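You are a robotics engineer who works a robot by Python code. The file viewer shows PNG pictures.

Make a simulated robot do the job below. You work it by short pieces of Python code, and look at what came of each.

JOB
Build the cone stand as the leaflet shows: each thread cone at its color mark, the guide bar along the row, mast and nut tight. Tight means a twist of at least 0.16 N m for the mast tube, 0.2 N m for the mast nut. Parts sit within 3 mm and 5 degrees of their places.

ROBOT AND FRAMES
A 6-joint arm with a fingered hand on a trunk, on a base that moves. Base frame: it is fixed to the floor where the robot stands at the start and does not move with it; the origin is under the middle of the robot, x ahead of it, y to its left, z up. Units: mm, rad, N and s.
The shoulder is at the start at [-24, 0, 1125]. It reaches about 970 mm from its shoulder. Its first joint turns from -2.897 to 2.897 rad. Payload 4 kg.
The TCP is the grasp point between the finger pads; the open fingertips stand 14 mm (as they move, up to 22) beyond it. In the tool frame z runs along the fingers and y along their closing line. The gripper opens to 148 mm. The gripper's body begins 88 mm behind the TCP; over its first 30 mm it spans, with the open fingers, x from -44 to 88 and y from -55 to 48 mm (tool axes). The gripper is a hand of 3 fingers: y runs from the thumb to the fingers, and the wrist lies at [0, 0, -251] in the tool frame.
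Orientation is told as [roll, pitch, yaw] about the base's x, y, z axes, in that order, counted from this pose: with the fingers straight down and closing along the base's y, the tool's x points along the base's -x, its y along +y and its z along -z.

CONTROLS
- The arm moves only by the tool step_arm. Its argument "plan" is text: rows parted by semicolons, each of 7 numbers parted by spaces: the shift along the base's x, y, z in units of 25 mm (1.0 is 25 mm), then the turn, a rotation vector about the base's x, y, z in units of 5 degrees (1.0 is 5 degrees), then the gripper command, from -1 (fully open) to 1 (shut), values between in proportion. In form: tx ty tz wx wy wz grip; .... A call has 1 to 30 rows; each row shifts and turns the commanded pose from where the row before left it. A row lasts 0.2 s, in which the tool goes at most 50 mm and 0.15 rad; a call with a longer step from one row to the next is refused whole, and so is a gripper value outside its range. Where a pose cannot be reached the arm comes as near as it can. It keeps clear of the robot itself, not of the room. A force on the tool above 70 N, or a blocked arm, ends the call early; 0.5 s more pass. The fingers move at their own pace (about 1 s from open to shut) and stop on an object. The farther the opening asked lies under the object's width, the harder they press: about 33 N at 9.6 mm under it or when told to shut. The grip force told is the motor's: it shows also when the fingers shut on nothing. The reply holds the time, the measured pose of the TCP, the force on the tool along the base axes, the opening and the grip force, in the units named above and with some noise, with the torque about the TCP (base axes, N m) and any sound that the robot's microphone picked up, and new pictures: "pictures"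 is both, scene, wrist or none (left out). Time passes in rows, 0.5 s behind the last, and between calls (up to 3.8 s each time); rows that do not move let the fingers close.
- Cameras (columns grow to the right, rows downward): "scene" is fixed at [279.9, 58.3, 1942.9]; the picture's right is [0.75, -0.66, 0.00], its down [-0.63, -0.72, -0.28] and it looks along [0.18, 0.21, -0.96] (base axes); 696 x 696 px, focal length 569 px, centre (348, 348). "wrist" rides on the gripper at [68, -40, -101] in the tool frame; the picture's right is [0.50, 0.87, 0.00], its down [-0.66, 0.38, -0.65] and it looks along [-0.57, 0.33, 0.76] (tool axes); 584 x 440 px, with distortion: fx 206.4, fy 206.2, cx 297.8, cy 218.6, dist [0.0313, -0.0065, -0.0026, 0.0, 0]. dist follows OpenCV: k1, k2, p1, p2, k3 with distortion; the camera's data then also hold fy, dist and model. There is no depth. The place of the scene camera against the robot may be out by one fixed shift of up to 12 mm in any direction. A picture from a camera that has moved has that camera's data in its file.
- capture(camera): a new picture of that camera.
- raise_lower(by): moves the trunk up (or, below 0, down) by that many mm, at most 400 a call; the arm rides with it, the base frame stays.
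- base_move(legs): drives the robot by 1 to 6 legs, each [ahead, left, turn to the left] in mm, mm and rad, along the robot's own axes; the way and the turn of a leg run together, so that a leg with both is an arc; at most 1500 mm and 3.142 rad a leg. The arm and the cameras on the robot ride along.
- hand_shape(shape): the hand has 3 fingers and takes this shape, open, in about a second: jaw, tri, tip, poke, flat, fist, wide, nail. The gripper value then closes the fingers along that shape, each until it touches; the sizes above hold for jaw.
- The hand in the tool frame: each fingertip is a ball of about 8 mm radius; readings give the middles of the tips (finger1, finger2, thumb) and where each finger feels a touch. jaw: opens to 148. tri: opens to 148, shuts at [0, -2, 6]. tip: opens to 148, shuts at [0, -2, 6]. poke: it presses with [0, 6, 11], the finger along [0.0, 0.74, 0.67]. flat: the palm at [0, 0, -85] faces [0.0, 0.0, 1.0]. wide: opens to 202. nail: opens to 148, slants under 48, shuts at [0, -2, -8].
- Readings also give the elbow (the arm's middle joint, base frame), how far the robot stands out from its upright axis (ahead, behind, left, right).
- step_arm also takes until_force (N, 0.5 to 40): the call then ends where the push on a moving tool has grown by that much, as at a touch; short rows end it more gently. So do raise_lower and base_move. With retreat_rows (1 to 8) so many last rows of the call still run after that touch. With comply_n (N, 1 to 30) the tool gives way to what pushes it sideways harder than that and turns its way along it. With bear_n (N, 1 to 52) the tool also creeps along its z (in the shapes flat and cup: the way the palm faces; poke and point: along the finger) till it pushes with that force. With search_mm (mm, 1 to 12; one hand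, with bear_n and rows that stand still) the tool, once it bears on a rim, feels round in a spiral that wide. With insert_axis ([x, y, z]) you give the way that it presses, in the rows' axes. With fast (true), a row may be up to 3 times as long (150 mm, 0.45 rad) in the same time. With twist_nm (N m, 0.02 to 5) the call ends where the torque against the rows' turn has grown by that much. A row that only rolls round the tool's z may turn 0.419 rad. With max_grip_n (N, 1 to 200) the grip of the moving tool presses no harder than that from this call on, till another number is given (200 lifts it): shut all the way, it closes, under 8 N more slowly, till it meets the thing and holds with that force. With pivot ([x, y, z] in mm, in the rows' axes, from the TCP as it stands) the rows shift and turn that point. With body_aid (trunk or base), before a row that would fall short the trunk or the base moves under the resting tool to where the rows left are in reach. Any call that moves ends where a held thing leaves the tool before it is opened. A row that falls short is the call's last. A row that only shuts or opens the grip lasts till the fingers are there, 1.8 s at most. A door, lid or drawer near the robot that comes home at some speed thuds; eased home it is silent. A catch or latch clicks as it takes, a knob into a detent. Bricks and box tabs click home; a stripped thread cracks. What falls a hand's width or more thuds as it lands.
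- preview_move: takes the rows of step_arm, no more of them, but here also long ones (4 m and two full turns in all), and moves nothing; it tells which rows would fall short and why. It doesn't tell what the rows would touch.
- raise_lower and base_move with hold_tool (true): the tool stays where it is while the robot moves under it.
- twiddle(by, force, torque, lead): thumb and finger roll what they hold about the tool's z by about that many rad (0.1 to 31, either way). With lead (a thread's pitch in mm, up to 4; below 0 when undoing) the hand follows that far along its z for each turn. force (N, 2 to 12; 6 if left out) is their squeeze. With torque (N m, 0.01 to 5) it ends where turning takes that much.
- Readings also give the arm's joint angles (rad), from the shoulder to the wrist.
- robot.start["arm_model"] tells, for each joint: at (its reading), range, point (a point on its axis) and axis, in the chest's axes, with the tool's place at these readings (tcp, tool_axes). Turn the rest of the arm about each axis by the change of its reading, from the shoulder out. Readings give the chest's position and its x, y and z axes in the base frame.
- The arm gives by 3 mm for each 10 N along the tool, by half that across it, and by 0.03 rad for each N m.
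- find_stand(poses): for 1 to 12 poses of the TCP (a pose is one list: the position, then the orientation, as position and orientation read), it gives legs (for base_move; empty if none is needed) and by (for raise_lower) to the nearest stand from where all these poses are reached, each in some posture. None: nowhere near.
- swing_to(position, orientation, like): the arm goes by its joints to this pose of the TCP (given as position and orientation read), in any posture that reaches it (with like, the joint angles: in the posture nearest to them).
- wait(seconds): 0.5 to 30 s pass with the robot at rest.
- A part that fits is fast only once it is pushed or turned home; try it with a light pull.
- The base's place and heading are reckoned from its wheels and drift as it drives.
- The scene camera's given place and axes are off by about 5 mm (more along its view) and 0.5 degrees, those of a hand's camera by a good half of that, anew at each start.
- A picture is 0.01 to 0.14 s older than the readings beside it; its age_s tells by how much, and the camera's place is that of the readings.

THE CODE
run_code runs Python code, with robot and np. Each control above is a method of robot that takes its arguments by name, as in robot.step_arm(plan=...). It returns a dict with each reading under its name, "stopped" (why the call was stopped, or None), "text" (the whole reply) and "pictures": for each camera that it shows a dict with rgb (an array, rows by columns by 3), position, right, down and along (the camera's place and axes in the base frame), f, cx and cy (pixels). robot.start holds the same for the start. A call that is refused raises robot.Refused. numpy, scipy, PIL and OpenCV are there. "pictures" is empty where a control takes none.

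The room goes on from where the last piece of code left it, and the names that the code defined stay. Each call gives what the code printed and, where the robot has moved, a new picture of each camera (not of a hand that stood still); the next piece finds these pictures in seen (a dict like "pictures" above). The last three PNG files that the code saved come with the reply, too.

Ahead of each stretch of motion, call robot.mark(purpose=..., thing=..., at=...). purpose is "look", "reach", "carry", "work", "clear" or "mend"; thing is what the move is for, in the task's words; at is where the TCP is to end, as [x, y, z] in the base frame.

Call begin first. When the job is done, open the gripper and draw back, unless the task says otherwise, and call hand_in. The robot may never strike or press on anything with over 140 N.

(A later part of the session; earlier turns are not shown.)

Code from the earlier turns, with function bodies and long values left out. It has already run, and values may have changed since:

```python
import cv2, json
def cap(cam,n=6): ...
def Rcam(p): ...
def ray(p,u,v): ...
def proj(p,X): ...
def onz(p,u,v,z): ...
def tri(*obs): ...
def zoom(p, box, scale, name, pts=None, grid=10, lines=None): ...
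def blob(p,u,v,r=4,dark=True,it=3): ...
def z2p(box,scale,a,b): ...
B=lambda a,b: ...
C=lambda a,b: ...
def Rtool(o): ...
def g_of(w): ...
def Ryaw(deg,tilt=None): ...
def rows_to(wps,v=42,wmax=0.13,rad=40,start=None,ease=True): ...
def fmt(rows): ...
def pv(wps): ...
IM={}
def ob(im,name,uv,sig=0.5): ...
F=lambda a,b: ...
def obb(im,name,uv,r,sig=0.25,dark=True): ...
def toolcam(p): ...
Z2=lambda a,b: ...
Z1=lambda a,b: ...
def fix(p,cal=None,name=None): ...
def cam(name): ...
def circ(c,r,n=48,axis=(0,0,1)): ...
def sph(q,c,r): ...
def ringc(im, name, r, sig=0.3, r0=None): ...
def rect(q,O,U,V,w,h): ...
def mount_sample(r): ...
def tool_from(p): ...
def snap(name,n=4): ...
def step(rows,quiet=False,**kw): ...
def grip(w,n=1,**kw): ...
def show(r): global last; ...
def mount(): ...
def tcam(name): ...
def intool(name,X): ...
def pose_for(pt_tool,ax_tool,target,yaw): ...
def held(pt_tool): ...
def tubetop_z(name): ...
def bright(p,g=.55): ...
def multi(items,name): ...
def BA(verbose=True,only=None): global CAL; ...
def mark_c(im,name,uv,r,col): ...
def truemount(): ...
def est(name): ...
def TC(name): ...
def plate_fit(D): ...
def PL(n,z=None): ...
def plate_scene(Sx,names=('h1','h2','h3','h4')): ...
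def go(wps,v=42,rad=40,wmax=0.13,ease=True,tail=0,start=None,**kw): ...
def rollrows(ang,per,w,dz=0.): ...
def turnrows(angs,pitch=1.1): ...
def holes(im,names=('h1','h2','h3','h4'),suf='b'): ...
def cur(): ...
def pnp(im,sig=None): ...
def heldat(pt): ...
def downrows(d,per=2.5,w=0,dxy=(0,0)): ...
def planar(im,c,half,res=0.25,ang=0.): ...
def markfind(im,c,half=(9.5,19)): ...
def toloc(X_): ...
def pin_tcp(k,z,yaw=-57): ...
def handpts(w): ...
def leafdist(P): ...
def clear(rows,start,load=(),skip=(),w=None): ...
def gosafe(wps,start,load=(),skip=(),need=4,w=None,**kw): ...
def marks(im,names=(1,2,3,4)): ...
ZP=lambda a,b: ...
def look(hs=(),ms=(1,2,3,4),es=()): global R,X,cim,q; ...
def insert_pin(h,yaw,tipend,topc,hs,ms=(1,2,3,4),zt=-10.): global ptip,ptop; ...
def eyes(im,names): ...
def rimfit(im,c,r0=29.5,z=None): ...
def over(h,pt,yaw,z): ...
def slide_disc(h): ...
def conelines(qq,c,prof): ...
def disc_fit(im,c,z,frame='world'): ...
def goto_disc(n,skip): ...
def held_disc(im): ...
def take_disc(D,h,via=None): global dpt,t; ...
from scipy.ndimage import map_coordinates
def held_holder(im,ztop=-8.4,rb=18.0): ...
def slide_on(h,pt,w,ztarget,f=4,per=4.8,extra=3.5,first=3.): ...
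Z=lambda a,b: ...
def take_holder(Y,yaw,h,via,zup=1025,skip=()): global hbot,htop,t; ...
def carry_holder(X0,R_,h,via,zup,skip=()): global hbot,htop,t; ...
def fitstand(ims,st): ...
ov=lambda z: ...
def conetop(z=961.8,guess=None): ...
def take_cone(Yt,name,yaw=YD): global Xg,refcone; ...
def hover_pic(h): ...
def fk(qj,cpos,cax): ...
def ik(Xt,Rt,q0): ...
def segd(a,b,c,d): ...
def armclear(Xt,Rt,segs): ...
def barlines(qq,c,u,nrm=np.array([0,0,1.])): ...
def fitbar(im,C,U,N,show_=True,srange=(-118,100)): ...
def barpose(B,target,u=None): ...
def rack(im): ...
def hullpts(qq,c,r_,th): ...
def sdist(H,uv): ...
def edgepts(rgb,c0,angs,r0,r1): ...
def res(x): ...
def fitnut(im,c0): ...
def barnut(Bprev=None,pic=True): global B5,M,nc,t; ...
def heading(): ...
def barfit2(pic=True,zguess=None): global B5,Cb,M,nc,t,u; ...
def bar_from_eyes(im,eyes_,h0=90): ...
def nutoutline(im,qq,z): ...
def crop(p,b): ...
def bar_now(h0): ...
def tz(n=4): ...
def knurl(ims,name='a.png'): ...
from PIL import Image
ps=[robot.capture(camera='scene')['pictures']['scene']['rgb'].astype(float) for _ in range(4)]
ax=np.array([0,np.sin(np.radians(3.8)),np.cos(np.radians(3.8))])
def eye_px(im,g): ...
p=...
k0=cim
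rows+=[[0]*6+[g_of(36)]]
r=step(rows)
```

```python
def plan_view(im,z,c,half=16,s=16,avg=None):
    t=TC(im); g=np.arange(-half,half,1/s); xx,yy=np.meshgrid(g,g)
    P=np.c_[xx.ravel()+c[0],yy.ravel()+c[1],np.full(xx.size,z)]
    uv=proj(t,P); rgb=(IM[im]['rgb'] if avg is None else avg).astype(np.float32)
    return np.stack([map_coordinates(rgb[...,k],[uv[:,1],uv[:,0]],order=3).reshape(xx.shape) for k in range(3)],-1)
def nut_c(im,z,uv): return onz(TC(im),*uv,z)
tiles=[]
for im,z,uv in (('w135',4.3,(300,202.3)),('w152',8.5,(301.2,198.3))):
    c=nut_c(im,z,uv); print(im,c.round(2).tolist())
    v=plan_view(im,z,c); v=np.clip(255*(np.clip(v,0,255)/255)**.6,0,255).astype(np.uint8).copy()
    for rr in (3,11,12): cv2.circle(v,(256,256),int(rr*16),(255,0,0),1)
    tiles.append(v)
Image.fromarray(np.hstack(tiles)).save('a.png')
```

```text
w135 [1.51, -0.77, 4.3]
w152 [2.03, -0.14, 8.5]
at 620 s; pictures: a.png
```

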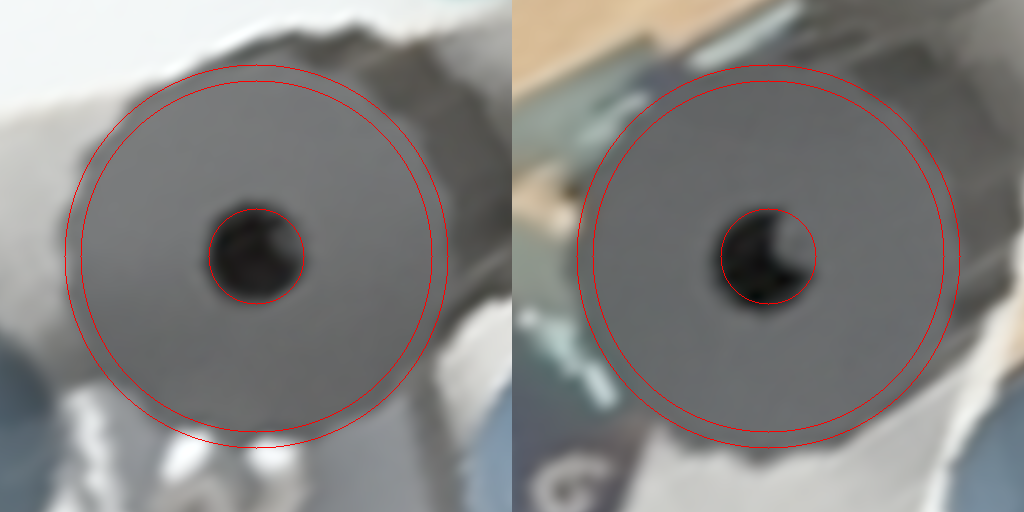

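```python
robot.mark(purpose='reach',thing='mast nut',at=[536.5,297.7,1171])
n=4
rows=[[1.1/n/25,-2.5/n/25,-3.6/n/25,0,0,np.degrees(0.8/n)/5,g_of(36-2*i)] for i in range(n)]
r=step(rows)
look(ms=()); kpre=cim
r=step([[0]*6+[1]],max_grip_n=18)
print(r['fingertips'],r.get('touch'),r.get('heard'))
look(ms=()); h=bar_now(36)
multi([(IM[k],(260,160,340,230),8,None) for k in (kpre,cim)],'b.png')
```

```text
t 621.3 pos [537.3, 298.8, 1169.8] ori [0.0, -0.001, -2.964] F [-0.1, -0.5, -0.4] T [0.03, 0.0, 0.03] w 30.5 ff 0.0 stopped: None
w153 tcp [535.92, 297.49, 1170.4] [0.0008, -0.0011, -2.9649]
t 622.3 pos [536.5, 298.9, 1169.0] ori [0.0, -0.001, -2.967] F [-0.5, -0.6, -0.2] T [0.03, -0.03, 0.05] w 22.3 ff 18.3 stopped: None
  extra: {'mean force': [0.02, 0.2, 0.21], 'touch': [[10.1, 8.0, 5.1], [-12.0, 7.4, 5.3], [0.5, -12.6, 5.7]]}
[[14.8, 8.7, 5.0], [-16.0, 10.1, 6.3], [-0.2, -17.2, 4.7]] [[10.1, 8.0, 5.1], [-12.0, 7.4, 5.3], [0.5, -12.6, 5.7]] None
w154 tcp [535.64, 297.25, 1169.59] [-0.0001, -0.0014, -2.9694]
bar heading 34.61 centre [535.1, 296.8, 1152.2] score 31.3
at 622 s; pictures: scene, wrist, b.png
```

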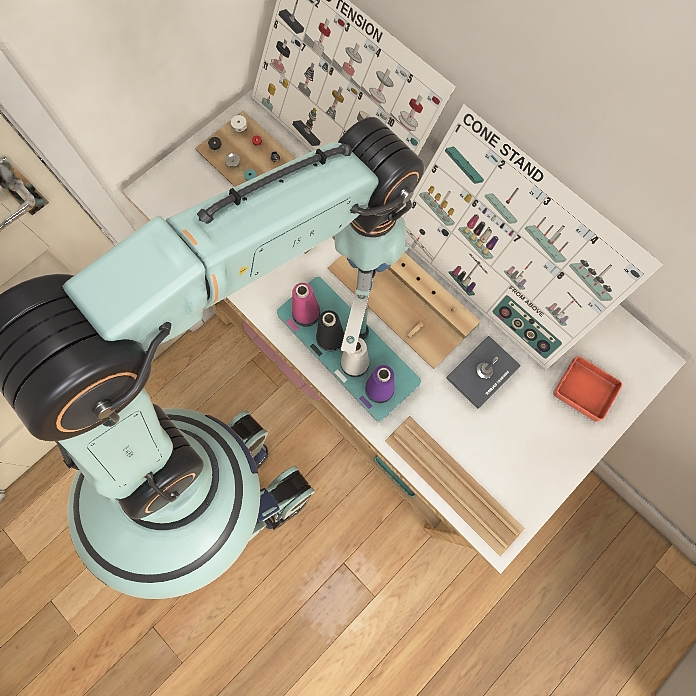

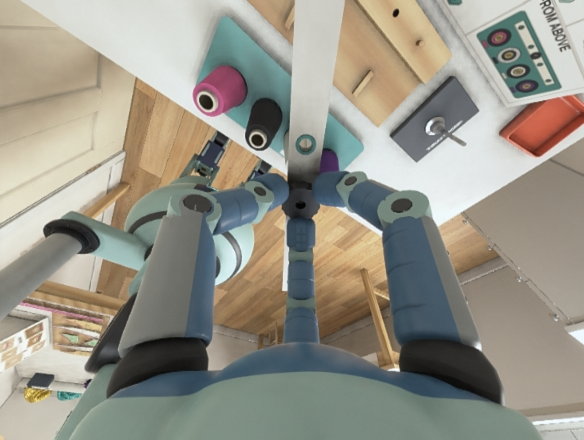

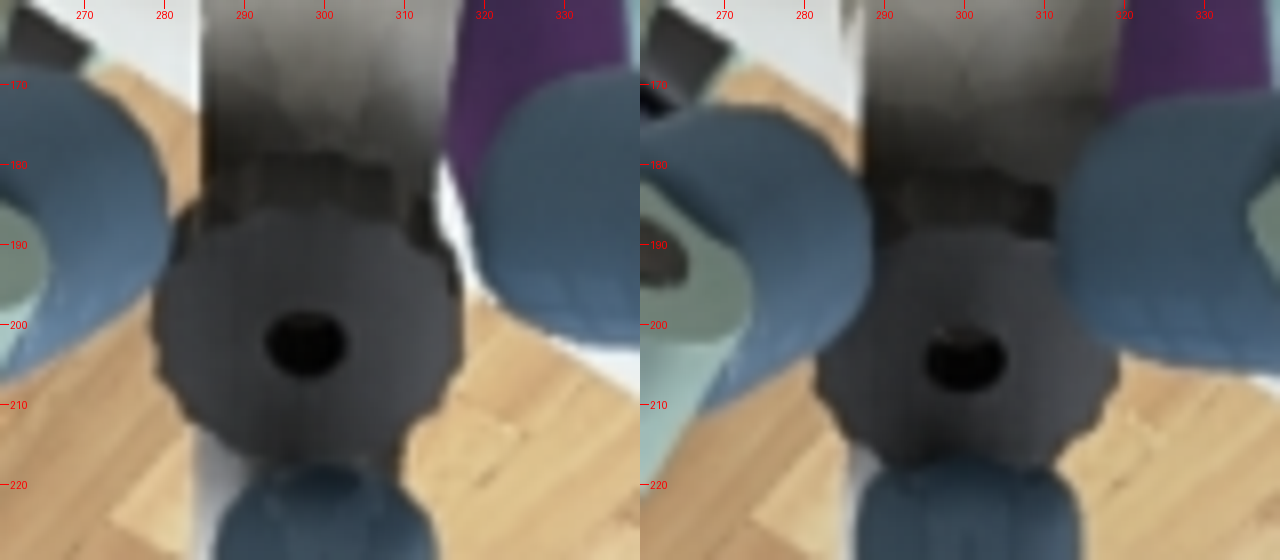

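```python
robot.mark(purpose='work',thing='mast nut',at=[535,285,1170.5])
n=8
rows=[[-1/n/25,-12/n/25,0,3.8/n/5,0,0,1] for i in range(n)]+[[0]*6+[1]]*2
r=step(rows)
print(r['fingertips'],r.get('touch'),r.get('mean force'))
look(ms=()); h=bar_now(36)
```

```text
t 624.4 pos [537.1, 287.6, 1168.2] ori [-0.068, 0.01, -2.969] F [0.1, 0.1, 0.8] T [0.04, 0.01, -0.01] w 22.5 ff 18.1 stopped: None
  extra: {'mean force': [-0.26, 0.47, 0.03], 'touch': [[10.4, 7.0, 4.8], [-11.8, 6.6, 5.6], [0.5, -13.1, 5.6]]}
[[14.6, 9.1, 5.0], [-15.7, 8.8, 4.5], [-0.2, -17.2, 4.7]] [[10.4, 7.0, 4.8], [-11.8, 6.6, 5.6], [0.5, -13.1, 5.6]] [-0.26, 0.47, 0.03]
w155 tcp [535.48, 284.77, 1168.82] [-0.068, 0.0122, -2.9683]
bar heading 32.09 centre [534.0, 284.6, 1148.5] score 38.8
at 624 s; pictures: scene, wrist
```

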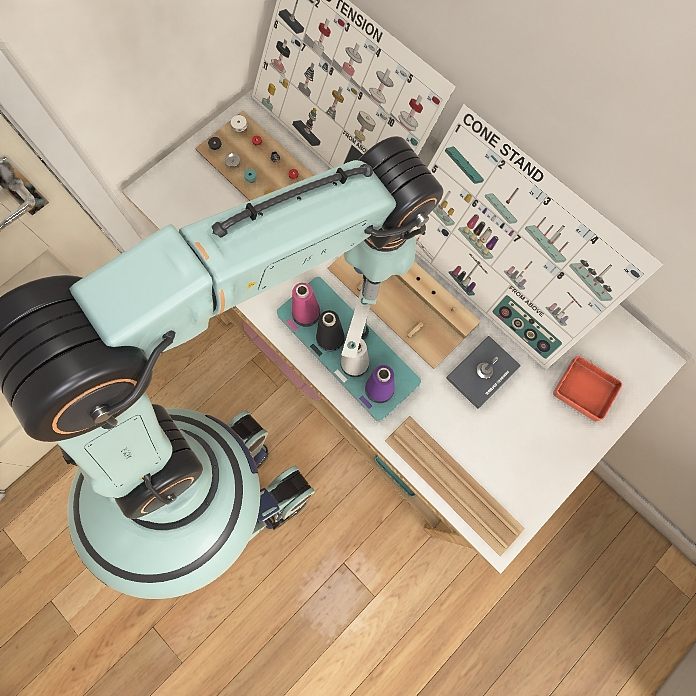

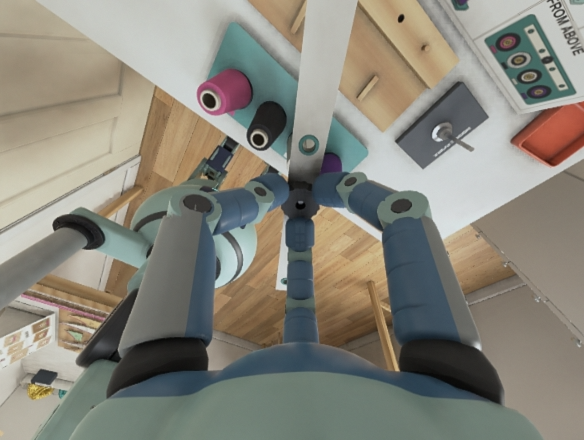

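```python
n=4
rows=[[0,-4/n/25,-0.3/n/25,0.6/n/5,0,0,1] for i in range(n)]+[[0]*6+[1]]*2
r=step(rows)
print(r['fingertips'],r.get('touch'),r.get('mean force'))
look(ms=()); h=bar_now(33)
```

```text
t 625.7 pos [536.6, 282.9, 1168.3] ori [-0.079, 0.012, -2.969] F [0.6, 3.2, -0.3] T [0.04, -0.01, -0.05] w 22.5 ff 18.6 stopped: None
  extra: {'mean force': [0.57, 3.6, 0.18], 'touch': [[10.1, 6.8, 5.3], [-12.0, 5.6, 5.4], [0.0, -12.3, 4.3]]}
[[14.7, 7.9, 5.5], [-15.7, 8.8, 4.5], [-0.2, -17.2, 4.7]] [[10.1, 6.8, 5.3], [-12.0, 5.6, 5.4], [0.0, -12.3, 4.3]] [0.57, 3.6, 0.18]
w156 tcp [535.41, 282.35, 1169.22] [-0.079, 0.013, -2.9674]
bar heading 30.61 centre [533.9, 283.5, 1150.4] score 36.3
at 626 s; pictures: scene, wrist
```

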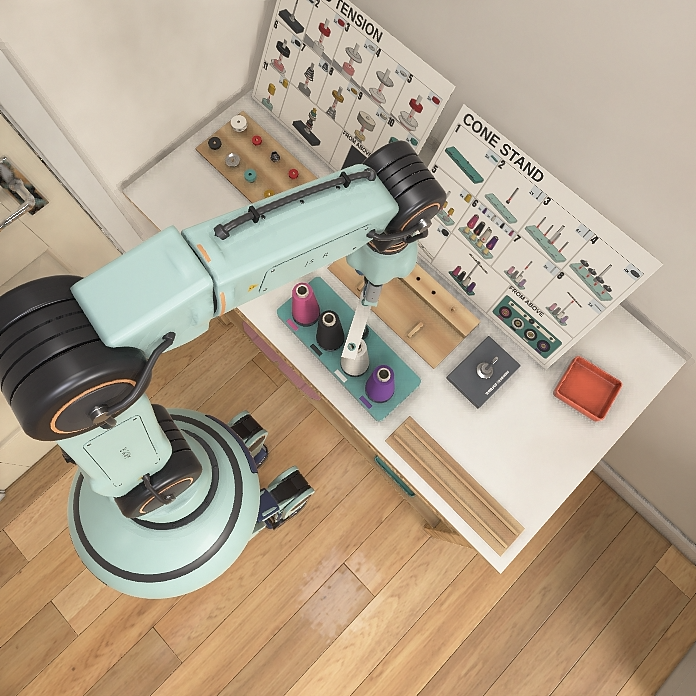

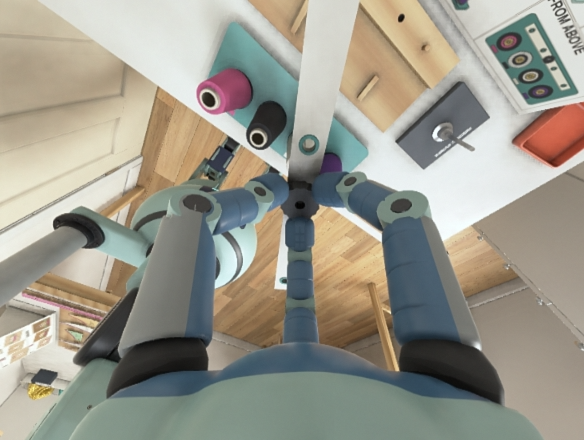

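```python
k0=cim
ax2=np.array([0,-np.sin(np.radians(4.4)),np.cos(np.radians(4.4))])
rows=[[0,-1/25,0,0,0,0,1] for i in range(2)]+[[0,0,0]+list(-np.degrees(0.04)/5*ax2)+[1] for _ in range(8)]
r=step(rows,twist_nm=0.25,max_grip_n=22)
print(r['fingertips'],r.get('touch'),r.get('heard'))
look(ms=()); h=bar_now(25)
tz(2)
multi([(IM[k],(260,130,340,230),8,None) for k in (k0,cim)],'b.png')
```

```text
t 628.1 pos [535.8, 281.7, 1169.8] ori [-0.08, -0.014, 3.0] F [0.2, 3.4, 0.3] T [0.05, -0.02, 0.08] w 22.2 ff 22.3 stopped: None
  extra: {'touch': [[10.9, 4.5, 4.8], [-12.1, 6.7, 4.5], [-1.2, -12.1, 5.1]]}
[[14.4, 6.2, 5.5], [-14.9, 10.3, 5.8], [-0.1, -18.3, 4.5]] [[10.9, 4.5, 4.8], [-12.1, 6.7, 4.5], [-1.2, -12.1, 5.1]] None
w157 tcp [535.45, 280.55, 1169.16] [-0.0797, -0.01, 3.0004]
bar heading 29.21 centre [534.9, 280.6, 1151.7] score 33.0
Tz [0.12, 0.1] F [0.25, 2.58, -0.28] None
at 629 s; pictures: scene, wrist, b.png
```

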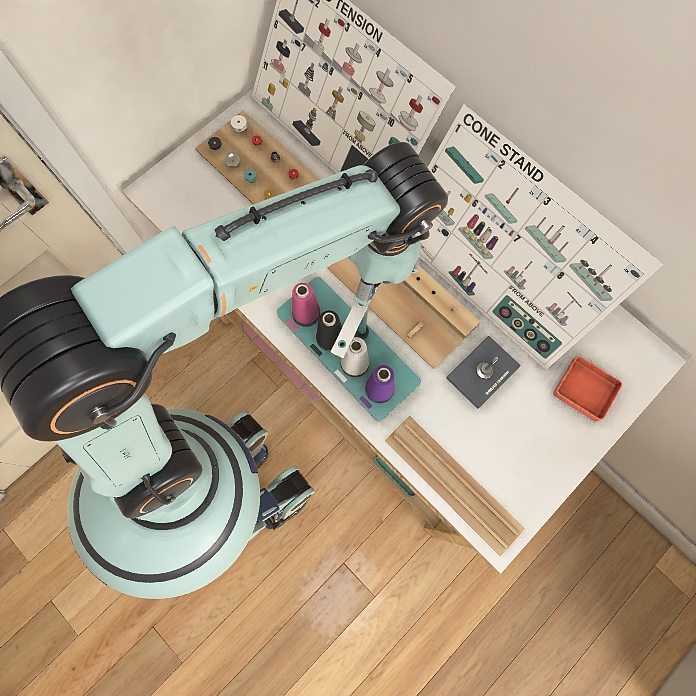

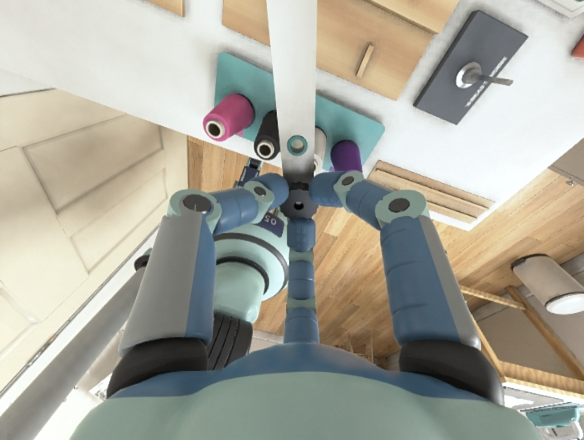

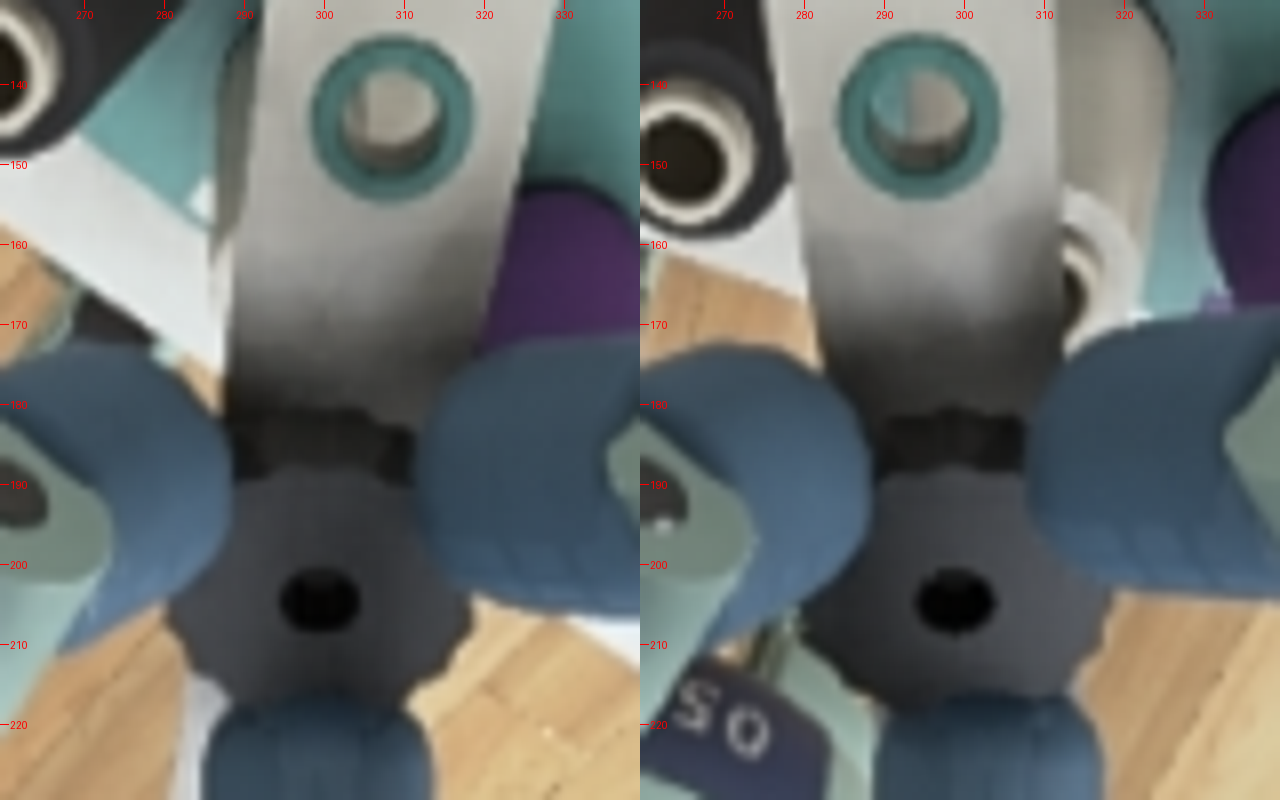

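```python
def phase(im,z,uv0,plot=None):
    t=TC(im); rgb=IM[im]['rgb'].astype(np.float32); g=rgb.mean(-1)
    c=onz(t,*uv0,z)
    an=np.radians(np.arange(0,360,1.5)); rr=np.arange(9.5,15.5,0.1)
    P=np.stack([c[0]+np.outer(np.cos(an),rr),c[1]+np.outer(np.sin(an),rr),np.full((len(an),len(rr)),z)],-1)
    uv=proj(t,P.reshape(-1,3))
    col=np.stack([map_coordinates(rgb[...,k],[uv[:,1],uv[:,0]],order=3).reshape(len(an),len(rr)) for k in range(3)],-1)
    return col
tiles=[]
for im,z,uv in (('w153',4.0,(297.8,202.4)),('w154',3.3,(300.0,204.2)),('w156',3.3,(299.5,204.5)),('w157',3.3,(298.8,204.5))):
    col=phase(im,z,uv); v=np.clip(255*(np.clip(col,0,255)/200)**.6,0,255).astype(np.uint8).transpose(1,0,2)
    v=cv2.resize(v,(1440,240),interpolation=cv2.INTER_CUBIC).copy()
    for a in range(0,360,10): cv2.line(v,(a*4,0),(a*4,12 if a%30 else 25),(255,0,0),1)
    for a in range(0,360,30): cv2.putText(v,str(a),(a*4+2,40),0,.5,(255,0,0),1)
    cv2.putText(v,im,(5,230),0,.7,(255,255,0),2); tiles.append(v)
Image.fromarray(np.vstack(tiles)).save('a.png')
for im,uv in (('w153',None),('w156',(308.3,144.2)),('w157',(294.4,144.2))):
    if uv:
        e=onz(TC(im),*uv,17.0); c=onz(TC(im),*({'w156':(299.5,204.5),'w157':(298.8,204.5)}[im]),3.3); print(im,'bar dir in tool',np.degrees(np.arctan2(e[1]-c[1],e[0]-c[0])).round(1),np.hypot(*(e-c)[:2]).round(1))
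```

```text
w156 bar dir in tool -21.3 33.3
w157 bar dir in tool -34.4 33.0
at 629 s; pictures: a.png
```

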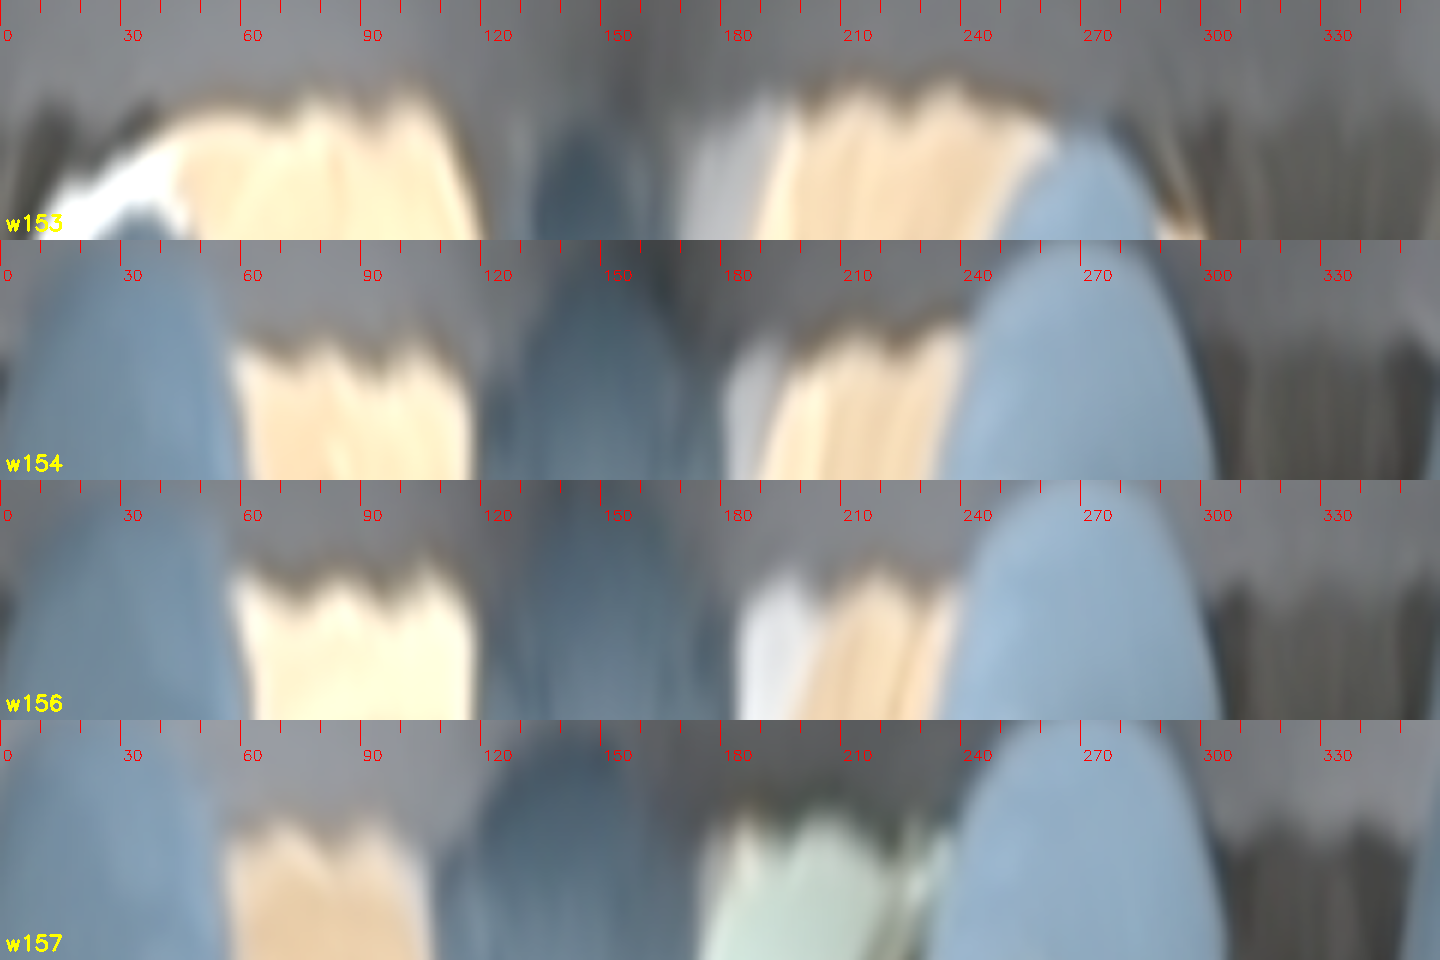

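```python
k0=cim
rows=[[-0.3/25,-1.0/25,-0.08/25,0,0,0,1] for i in range(3)]+[[-0.05/25,-0.15/25,0]+list(-np.degrees(0.04)/5*ax2)+[1] for _ in range(7)]
r=step(rows,twist_nm=0.17,max_grip_n=25)
print(r['fingertips'],r.get('touch'),r.get('heard'))
look(ms=()); 
tz(2)
multi([(IM[k],(260,130,340,230),8,None) for k in (k0,cim)],'b.png')
```

```text
t 632.5 pos [535.9, 277.3, 1168.0] ori [-0.077, -0.035, 2.726] F [2.3, 6.5, 0.7] T [0.11, 0.02, 0.22] w 22.6 ff 25.3 stopped: None
  extra: {'touch': [[8.6, 4.7, 4.1], [-14.3, 6.4, 5.5], [-0.5, -13.2, 5.2]]}
[[13.1, 6.2, 4.4], [-17.7, 9.5, 5.1], [0.0, -18.0, 5.1]] [[8.6, 4.7, 4.1], [-14.3, 6.4, 5.5], [-0.5, -13.2, 5.2]] None
w158 tcp [535.61, 279.75, 1169.14] [-0.0751, -0.0316, 2.727]
Tz [0.22, 0.11] F [2.6, 5.27, 0.39] None
at 634 s; pictures: scene, wrist, b.png
```

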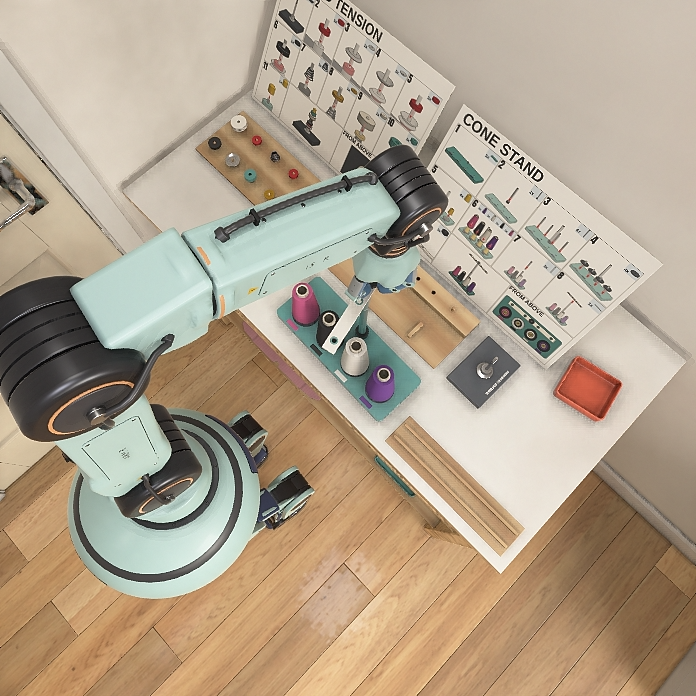

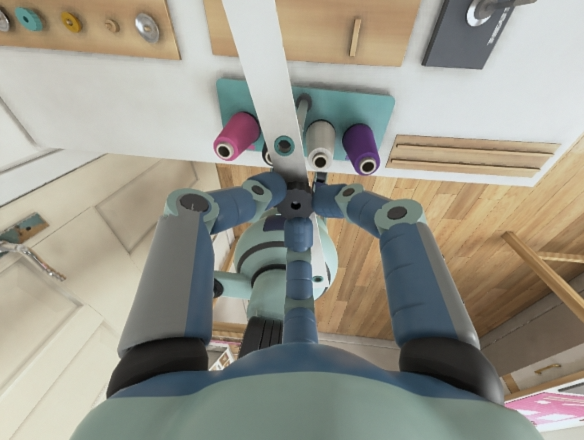

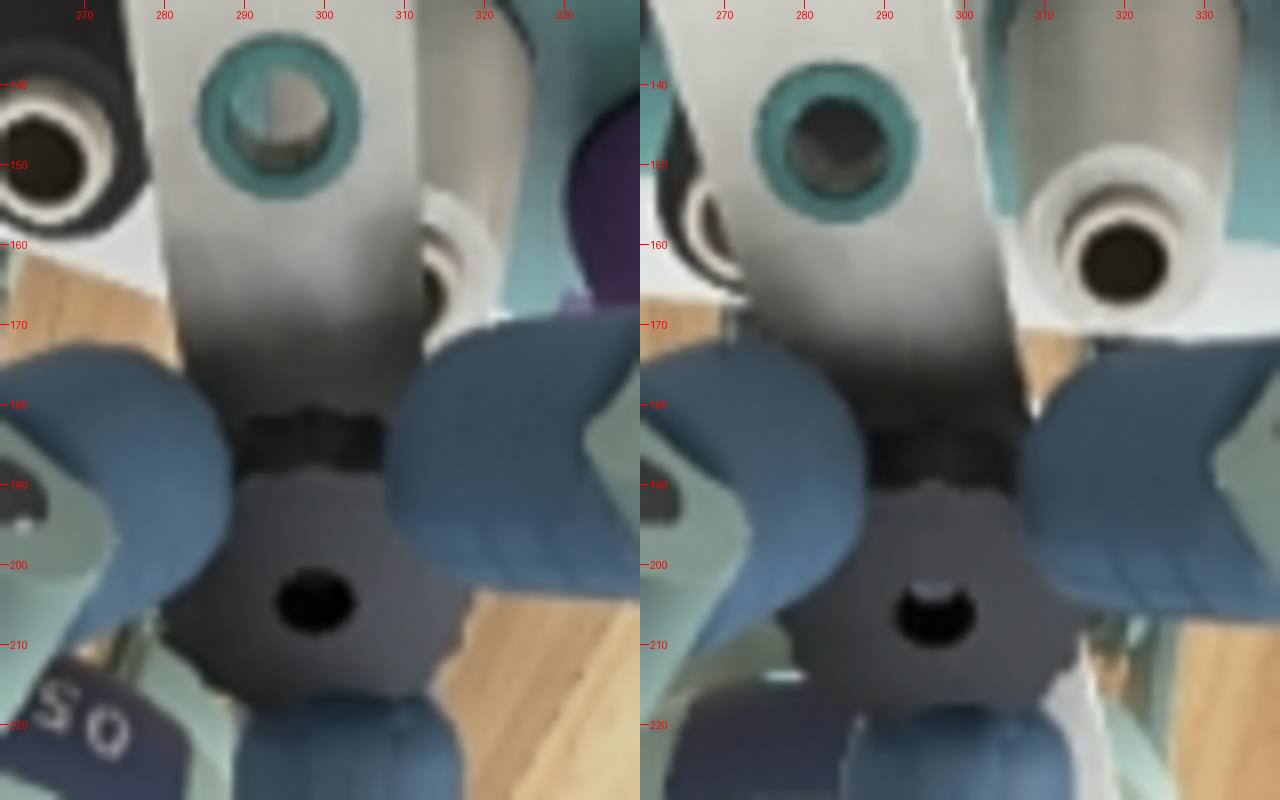

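```python
look(ms=()); 
EY={'w157':((294.4,144.2),(298.8,204.5)),'w158':((284.0,147.3),(296.2,206.2))}
def unwrap(items,name='a.png'):
    tiles=[]
    for im,z,uv in items:
        col=phase(im,z,uv); v=np.clip(255*(np.clip(col,0,255)/200)**.6,0,255).astype(np.uint8).transpose(1,0,2)
        v=cv2.resize(v,(1440,240),interpolation=cv2.INTER_CUBIC).copy()
        for a in range(0,360,10): cv2.line(v,(a*4,0),(a*4,12 if a%30 else 25),(255,0,0),1)
        for a in range(0,360,30): cv2.putText(v,str(a),(a*4+2,40),0,.5,(255,0,0),1)
        cv2.putText(v,im,(5,230),0,.7,(255,255,0),2); tiles.append(v)
    Image.fromarray(np.vstack(tiles)).save(name)
unwrap([('w157',3.3,(298.8,204.5)),('w158',3.3,(296.2,206.2)),(cim,3.3,(296.2,206.2))])
for im,(ue,uc) in EY.items():
    e=onz(TC(im),*ue,17.0); c=onz(TC(im),*uc,3.3); print(im,'bar dir in tool',np.degrees(np.arctan2(e[1]-c[1],e[0]-c[0])).round(1),np.hypot(*(e-c)[:2]).round(1),c.round(1).tolist())
multi([(IM[k],(260,130,340,230),8,None) for k in ('w158',cim)],'b.png')
s=robot.capture(camera='scene')['pictures']['scene']['rgb']
Image.fromarray(np.hstack([cv2.resize(a[260:430,265:435],(680,680),interpolation=cv2.INTER_CUBIC) for a in (p if False else ps[0].astype(np.uint8),s)])).save('c.png')
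```

```text
w159 tcp [534.0, 279.16, 1169.64] [-0.0746, -0.0315, 2.7222]
w157 bar dir in tool -34.4 33.0 [0.3, -0.9, 3.3]
w158 bar dir in tool -42.0 33.2 [-1.7, -1.7, 3.3]
at 634 s; pictures: a.png, b.png, c.png
```

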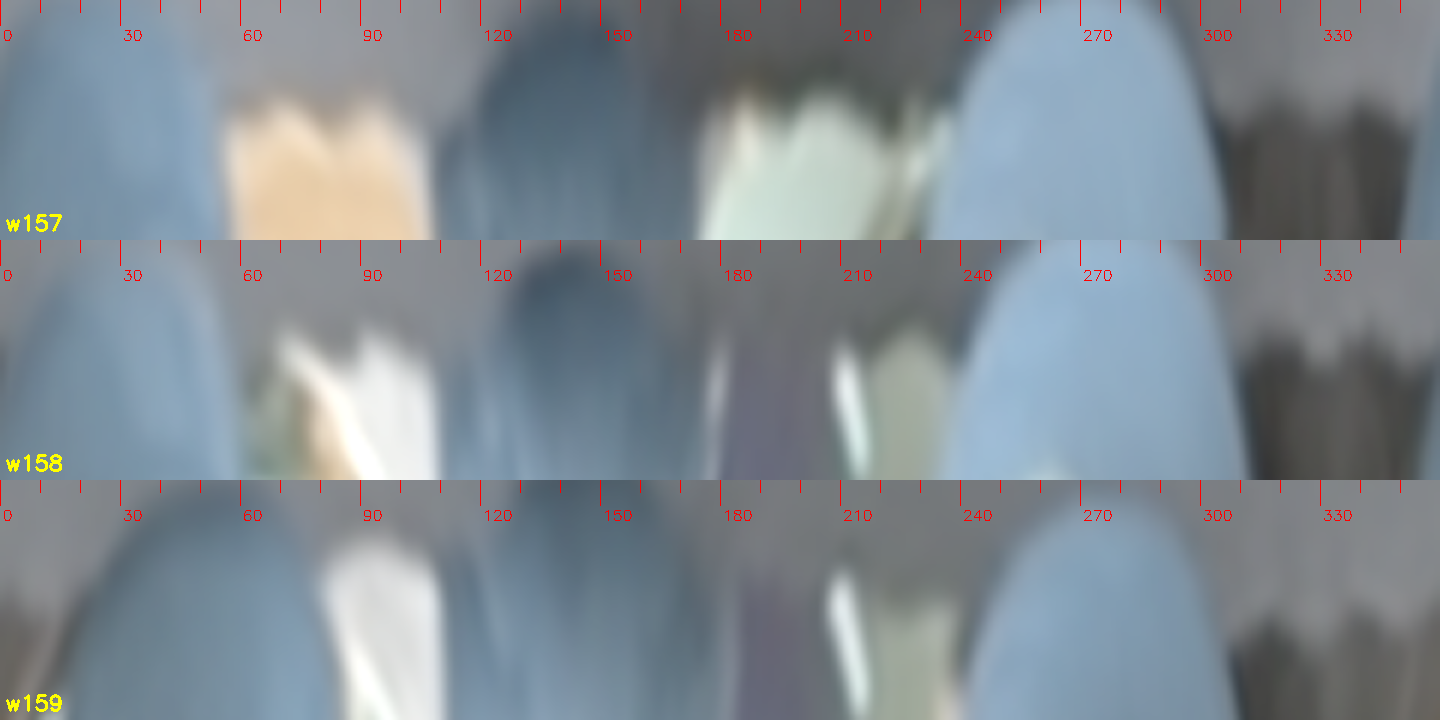

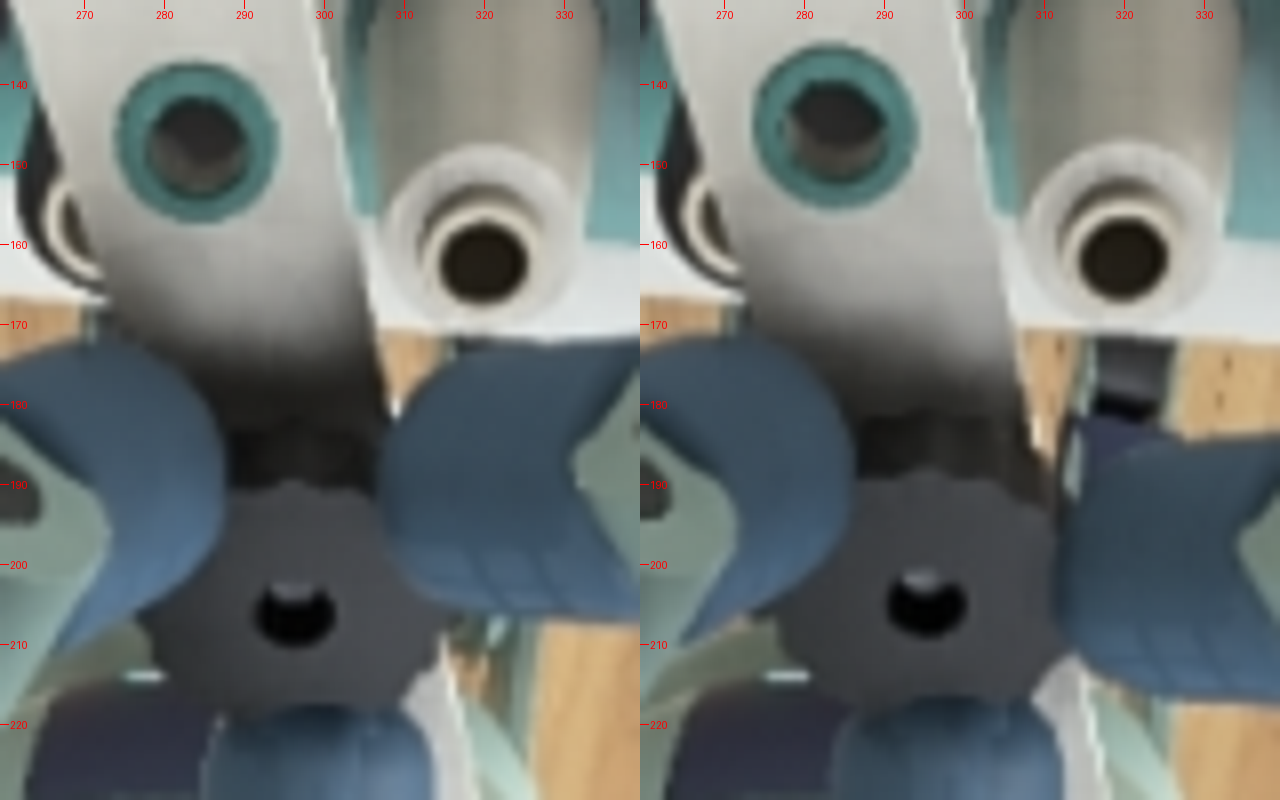

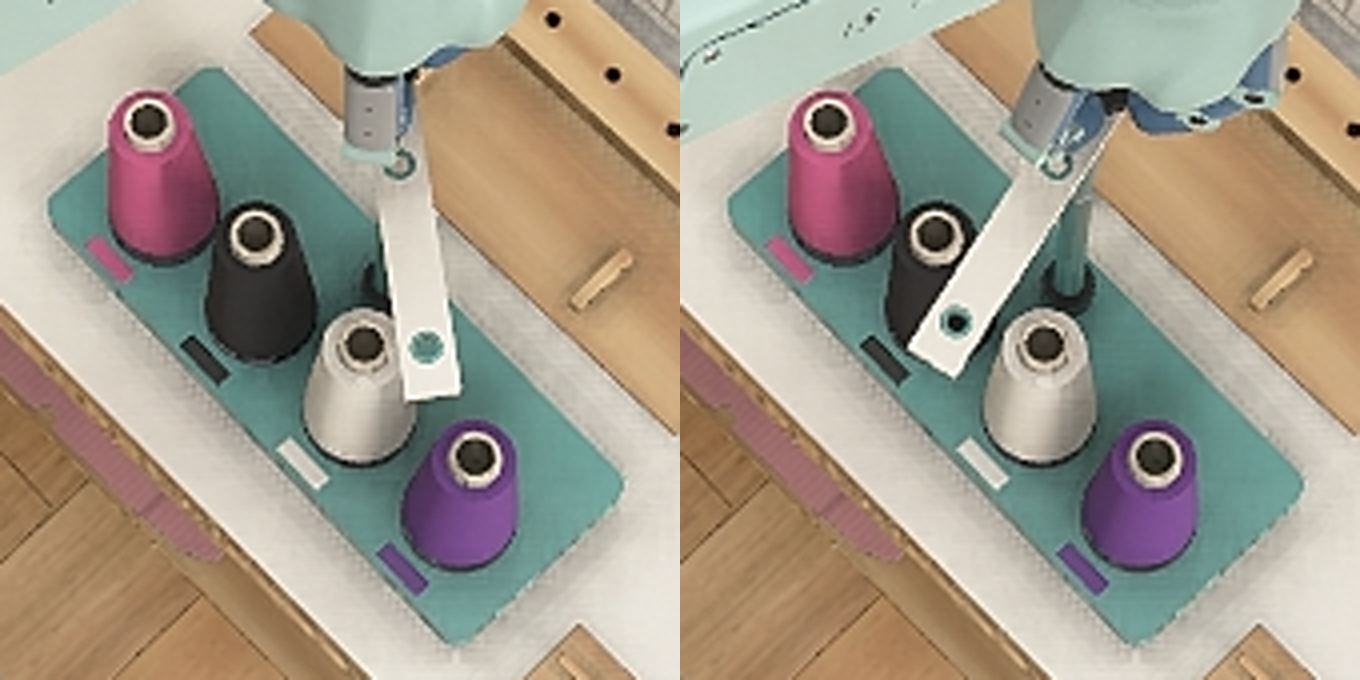

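```python
robot.mark(purpose='reach',thing='mast nut',at=[535.3,284.5,1170])
rows=[[0.4/25,1.7/25,0.2/25]+list(np.degrees(0.02)/5*ax2)+[1] for i in range(3)]
rows+=[[0]*6+[g_of(32)]]
rows+=[[0,0,0]+list(np.degrees(0.14)/5*ax2)+[g_of(32)] for _ in range(4)]
r=step(rows,max_grip_n=18)
print(r['fingertips'],r.get('touch'),r.get('heard'))
look(ms=()); 
multi([(IM[k],(260,130,340,230),8,None) for k in (cim,)],'b.png')
```

```text
t 634.3 pos [536.0, 281.5, 1172.2] ori [-0.08, -0.028, 2.72] F [2.4, 6.5, 5.0] T [0.05, -0.03, 0.02] w 11.9 ff 20.8 stopped: stopped in row 2: the held thing left the tool; the commanded pose is now the measured one
  extra: {'stopped in row 2': 'the held thing left the tool; the commanded pose is now the measured one'}
[[-5.3, 4.9, -2.9], [-7.5, -6.3, -2.1], [0.3, -8.2, 1.5]] None None
w160 tcp [533.39, 277.98, 1176.18] [-0.0831, -0.0274, 2.7205]
at 635 s; pictures: scene, wrist, b.png
```

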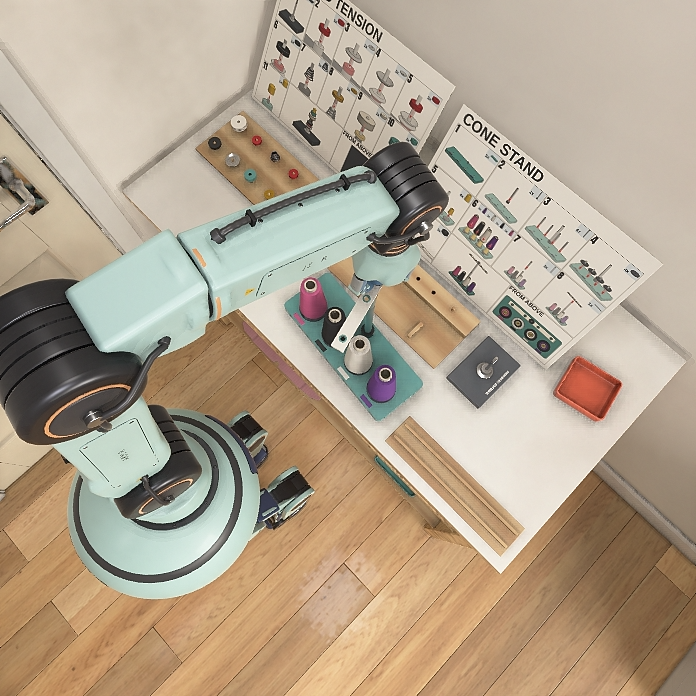

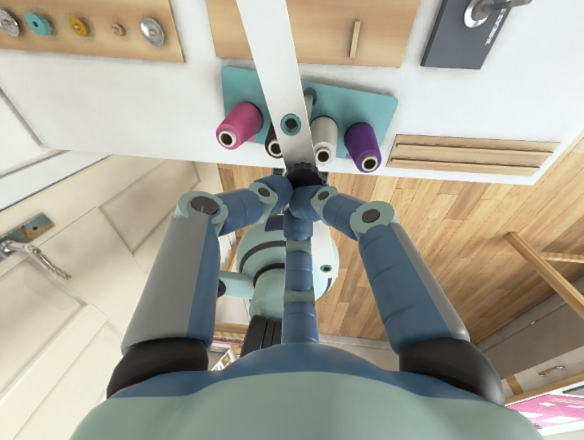

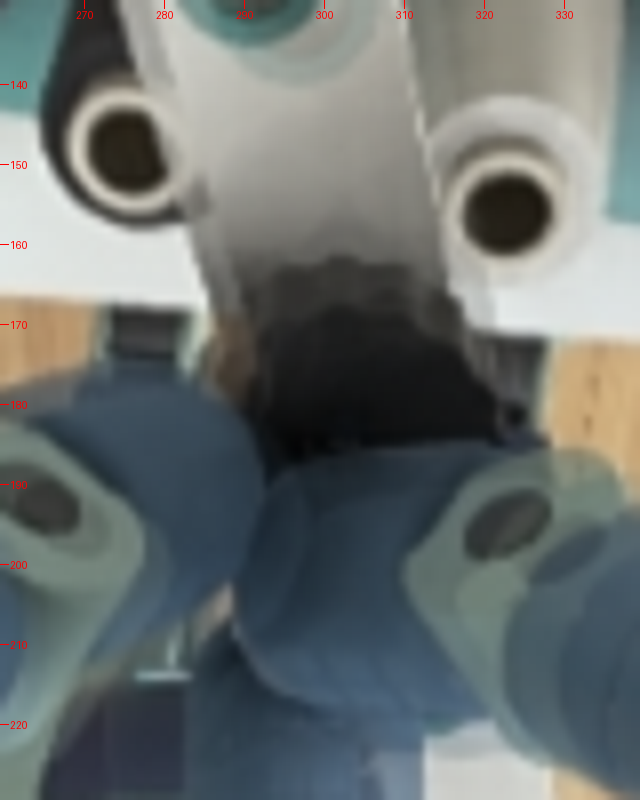

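```python
r=robot.wait(seconds=0.5); print(r['text'])
look(ms=())
s=np.mean([robot.capture(camera='scene')['pictures']['scene']['rgb'] for _ in range(3)],0).astype(np.uint8)
Image.fromarray(np.hstack([cv2.resize(a[250:430,265:445],(720,720),interpolation=cv2.INTER_CUBIC) for a in (ps[0].astype(np.uint8),s)])).save('c.png')
Image.fromarray(np.hstack([cv2.resize(IM[k]['rgb'][30:300,190:420],(690,810),interpolation=cv2.INTER_CUBIC) for k in ('w159',cim)])).save('b.png')
```

```text
clock: 635.8
position: [534.9, 279.2, 1174.9]
orientation: [-0.08, -0.026, 2.72]
force: [0.0, 1.8, 8.8]
mean force: [-0.51, 1.45, 11.0]
wrist_torque: [0.09, -0.02, 0.04]
grip_width: 5.6
finger_force: 3.2
shape: tip
fingertips: [[-0.6, -0.6, 2.6], [-8.5, 1.8, 6.3], [-0.5, -11.0, 3.9]]
joint angles: [0.113, -0.045, 0.0, 1.799, 0.106, 1.26, 1.854]
elbow: [198.2, 296.9, 1495.2]
trunk travel left (down, up): [-275.0, 42.0]
robot x, y, heading: [152.3, 295.9, 0.004]
stands out: [493.0, 278.0, 334.0, 260.0]
chest position: [94.3, 298.2, 1129.6]
chest axes: [[0.9913, 0.0046, -0.1317], [-0.0047, 1.0, -0.0002], [0.1317, 0.0009, 0.9913]]
w161 tcp [533.4, 279.22, 1175.79] [-0.0816, -0.0282, 2.7208]
at 636 s; pictures: scene, wrist, c.png, b.png
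```

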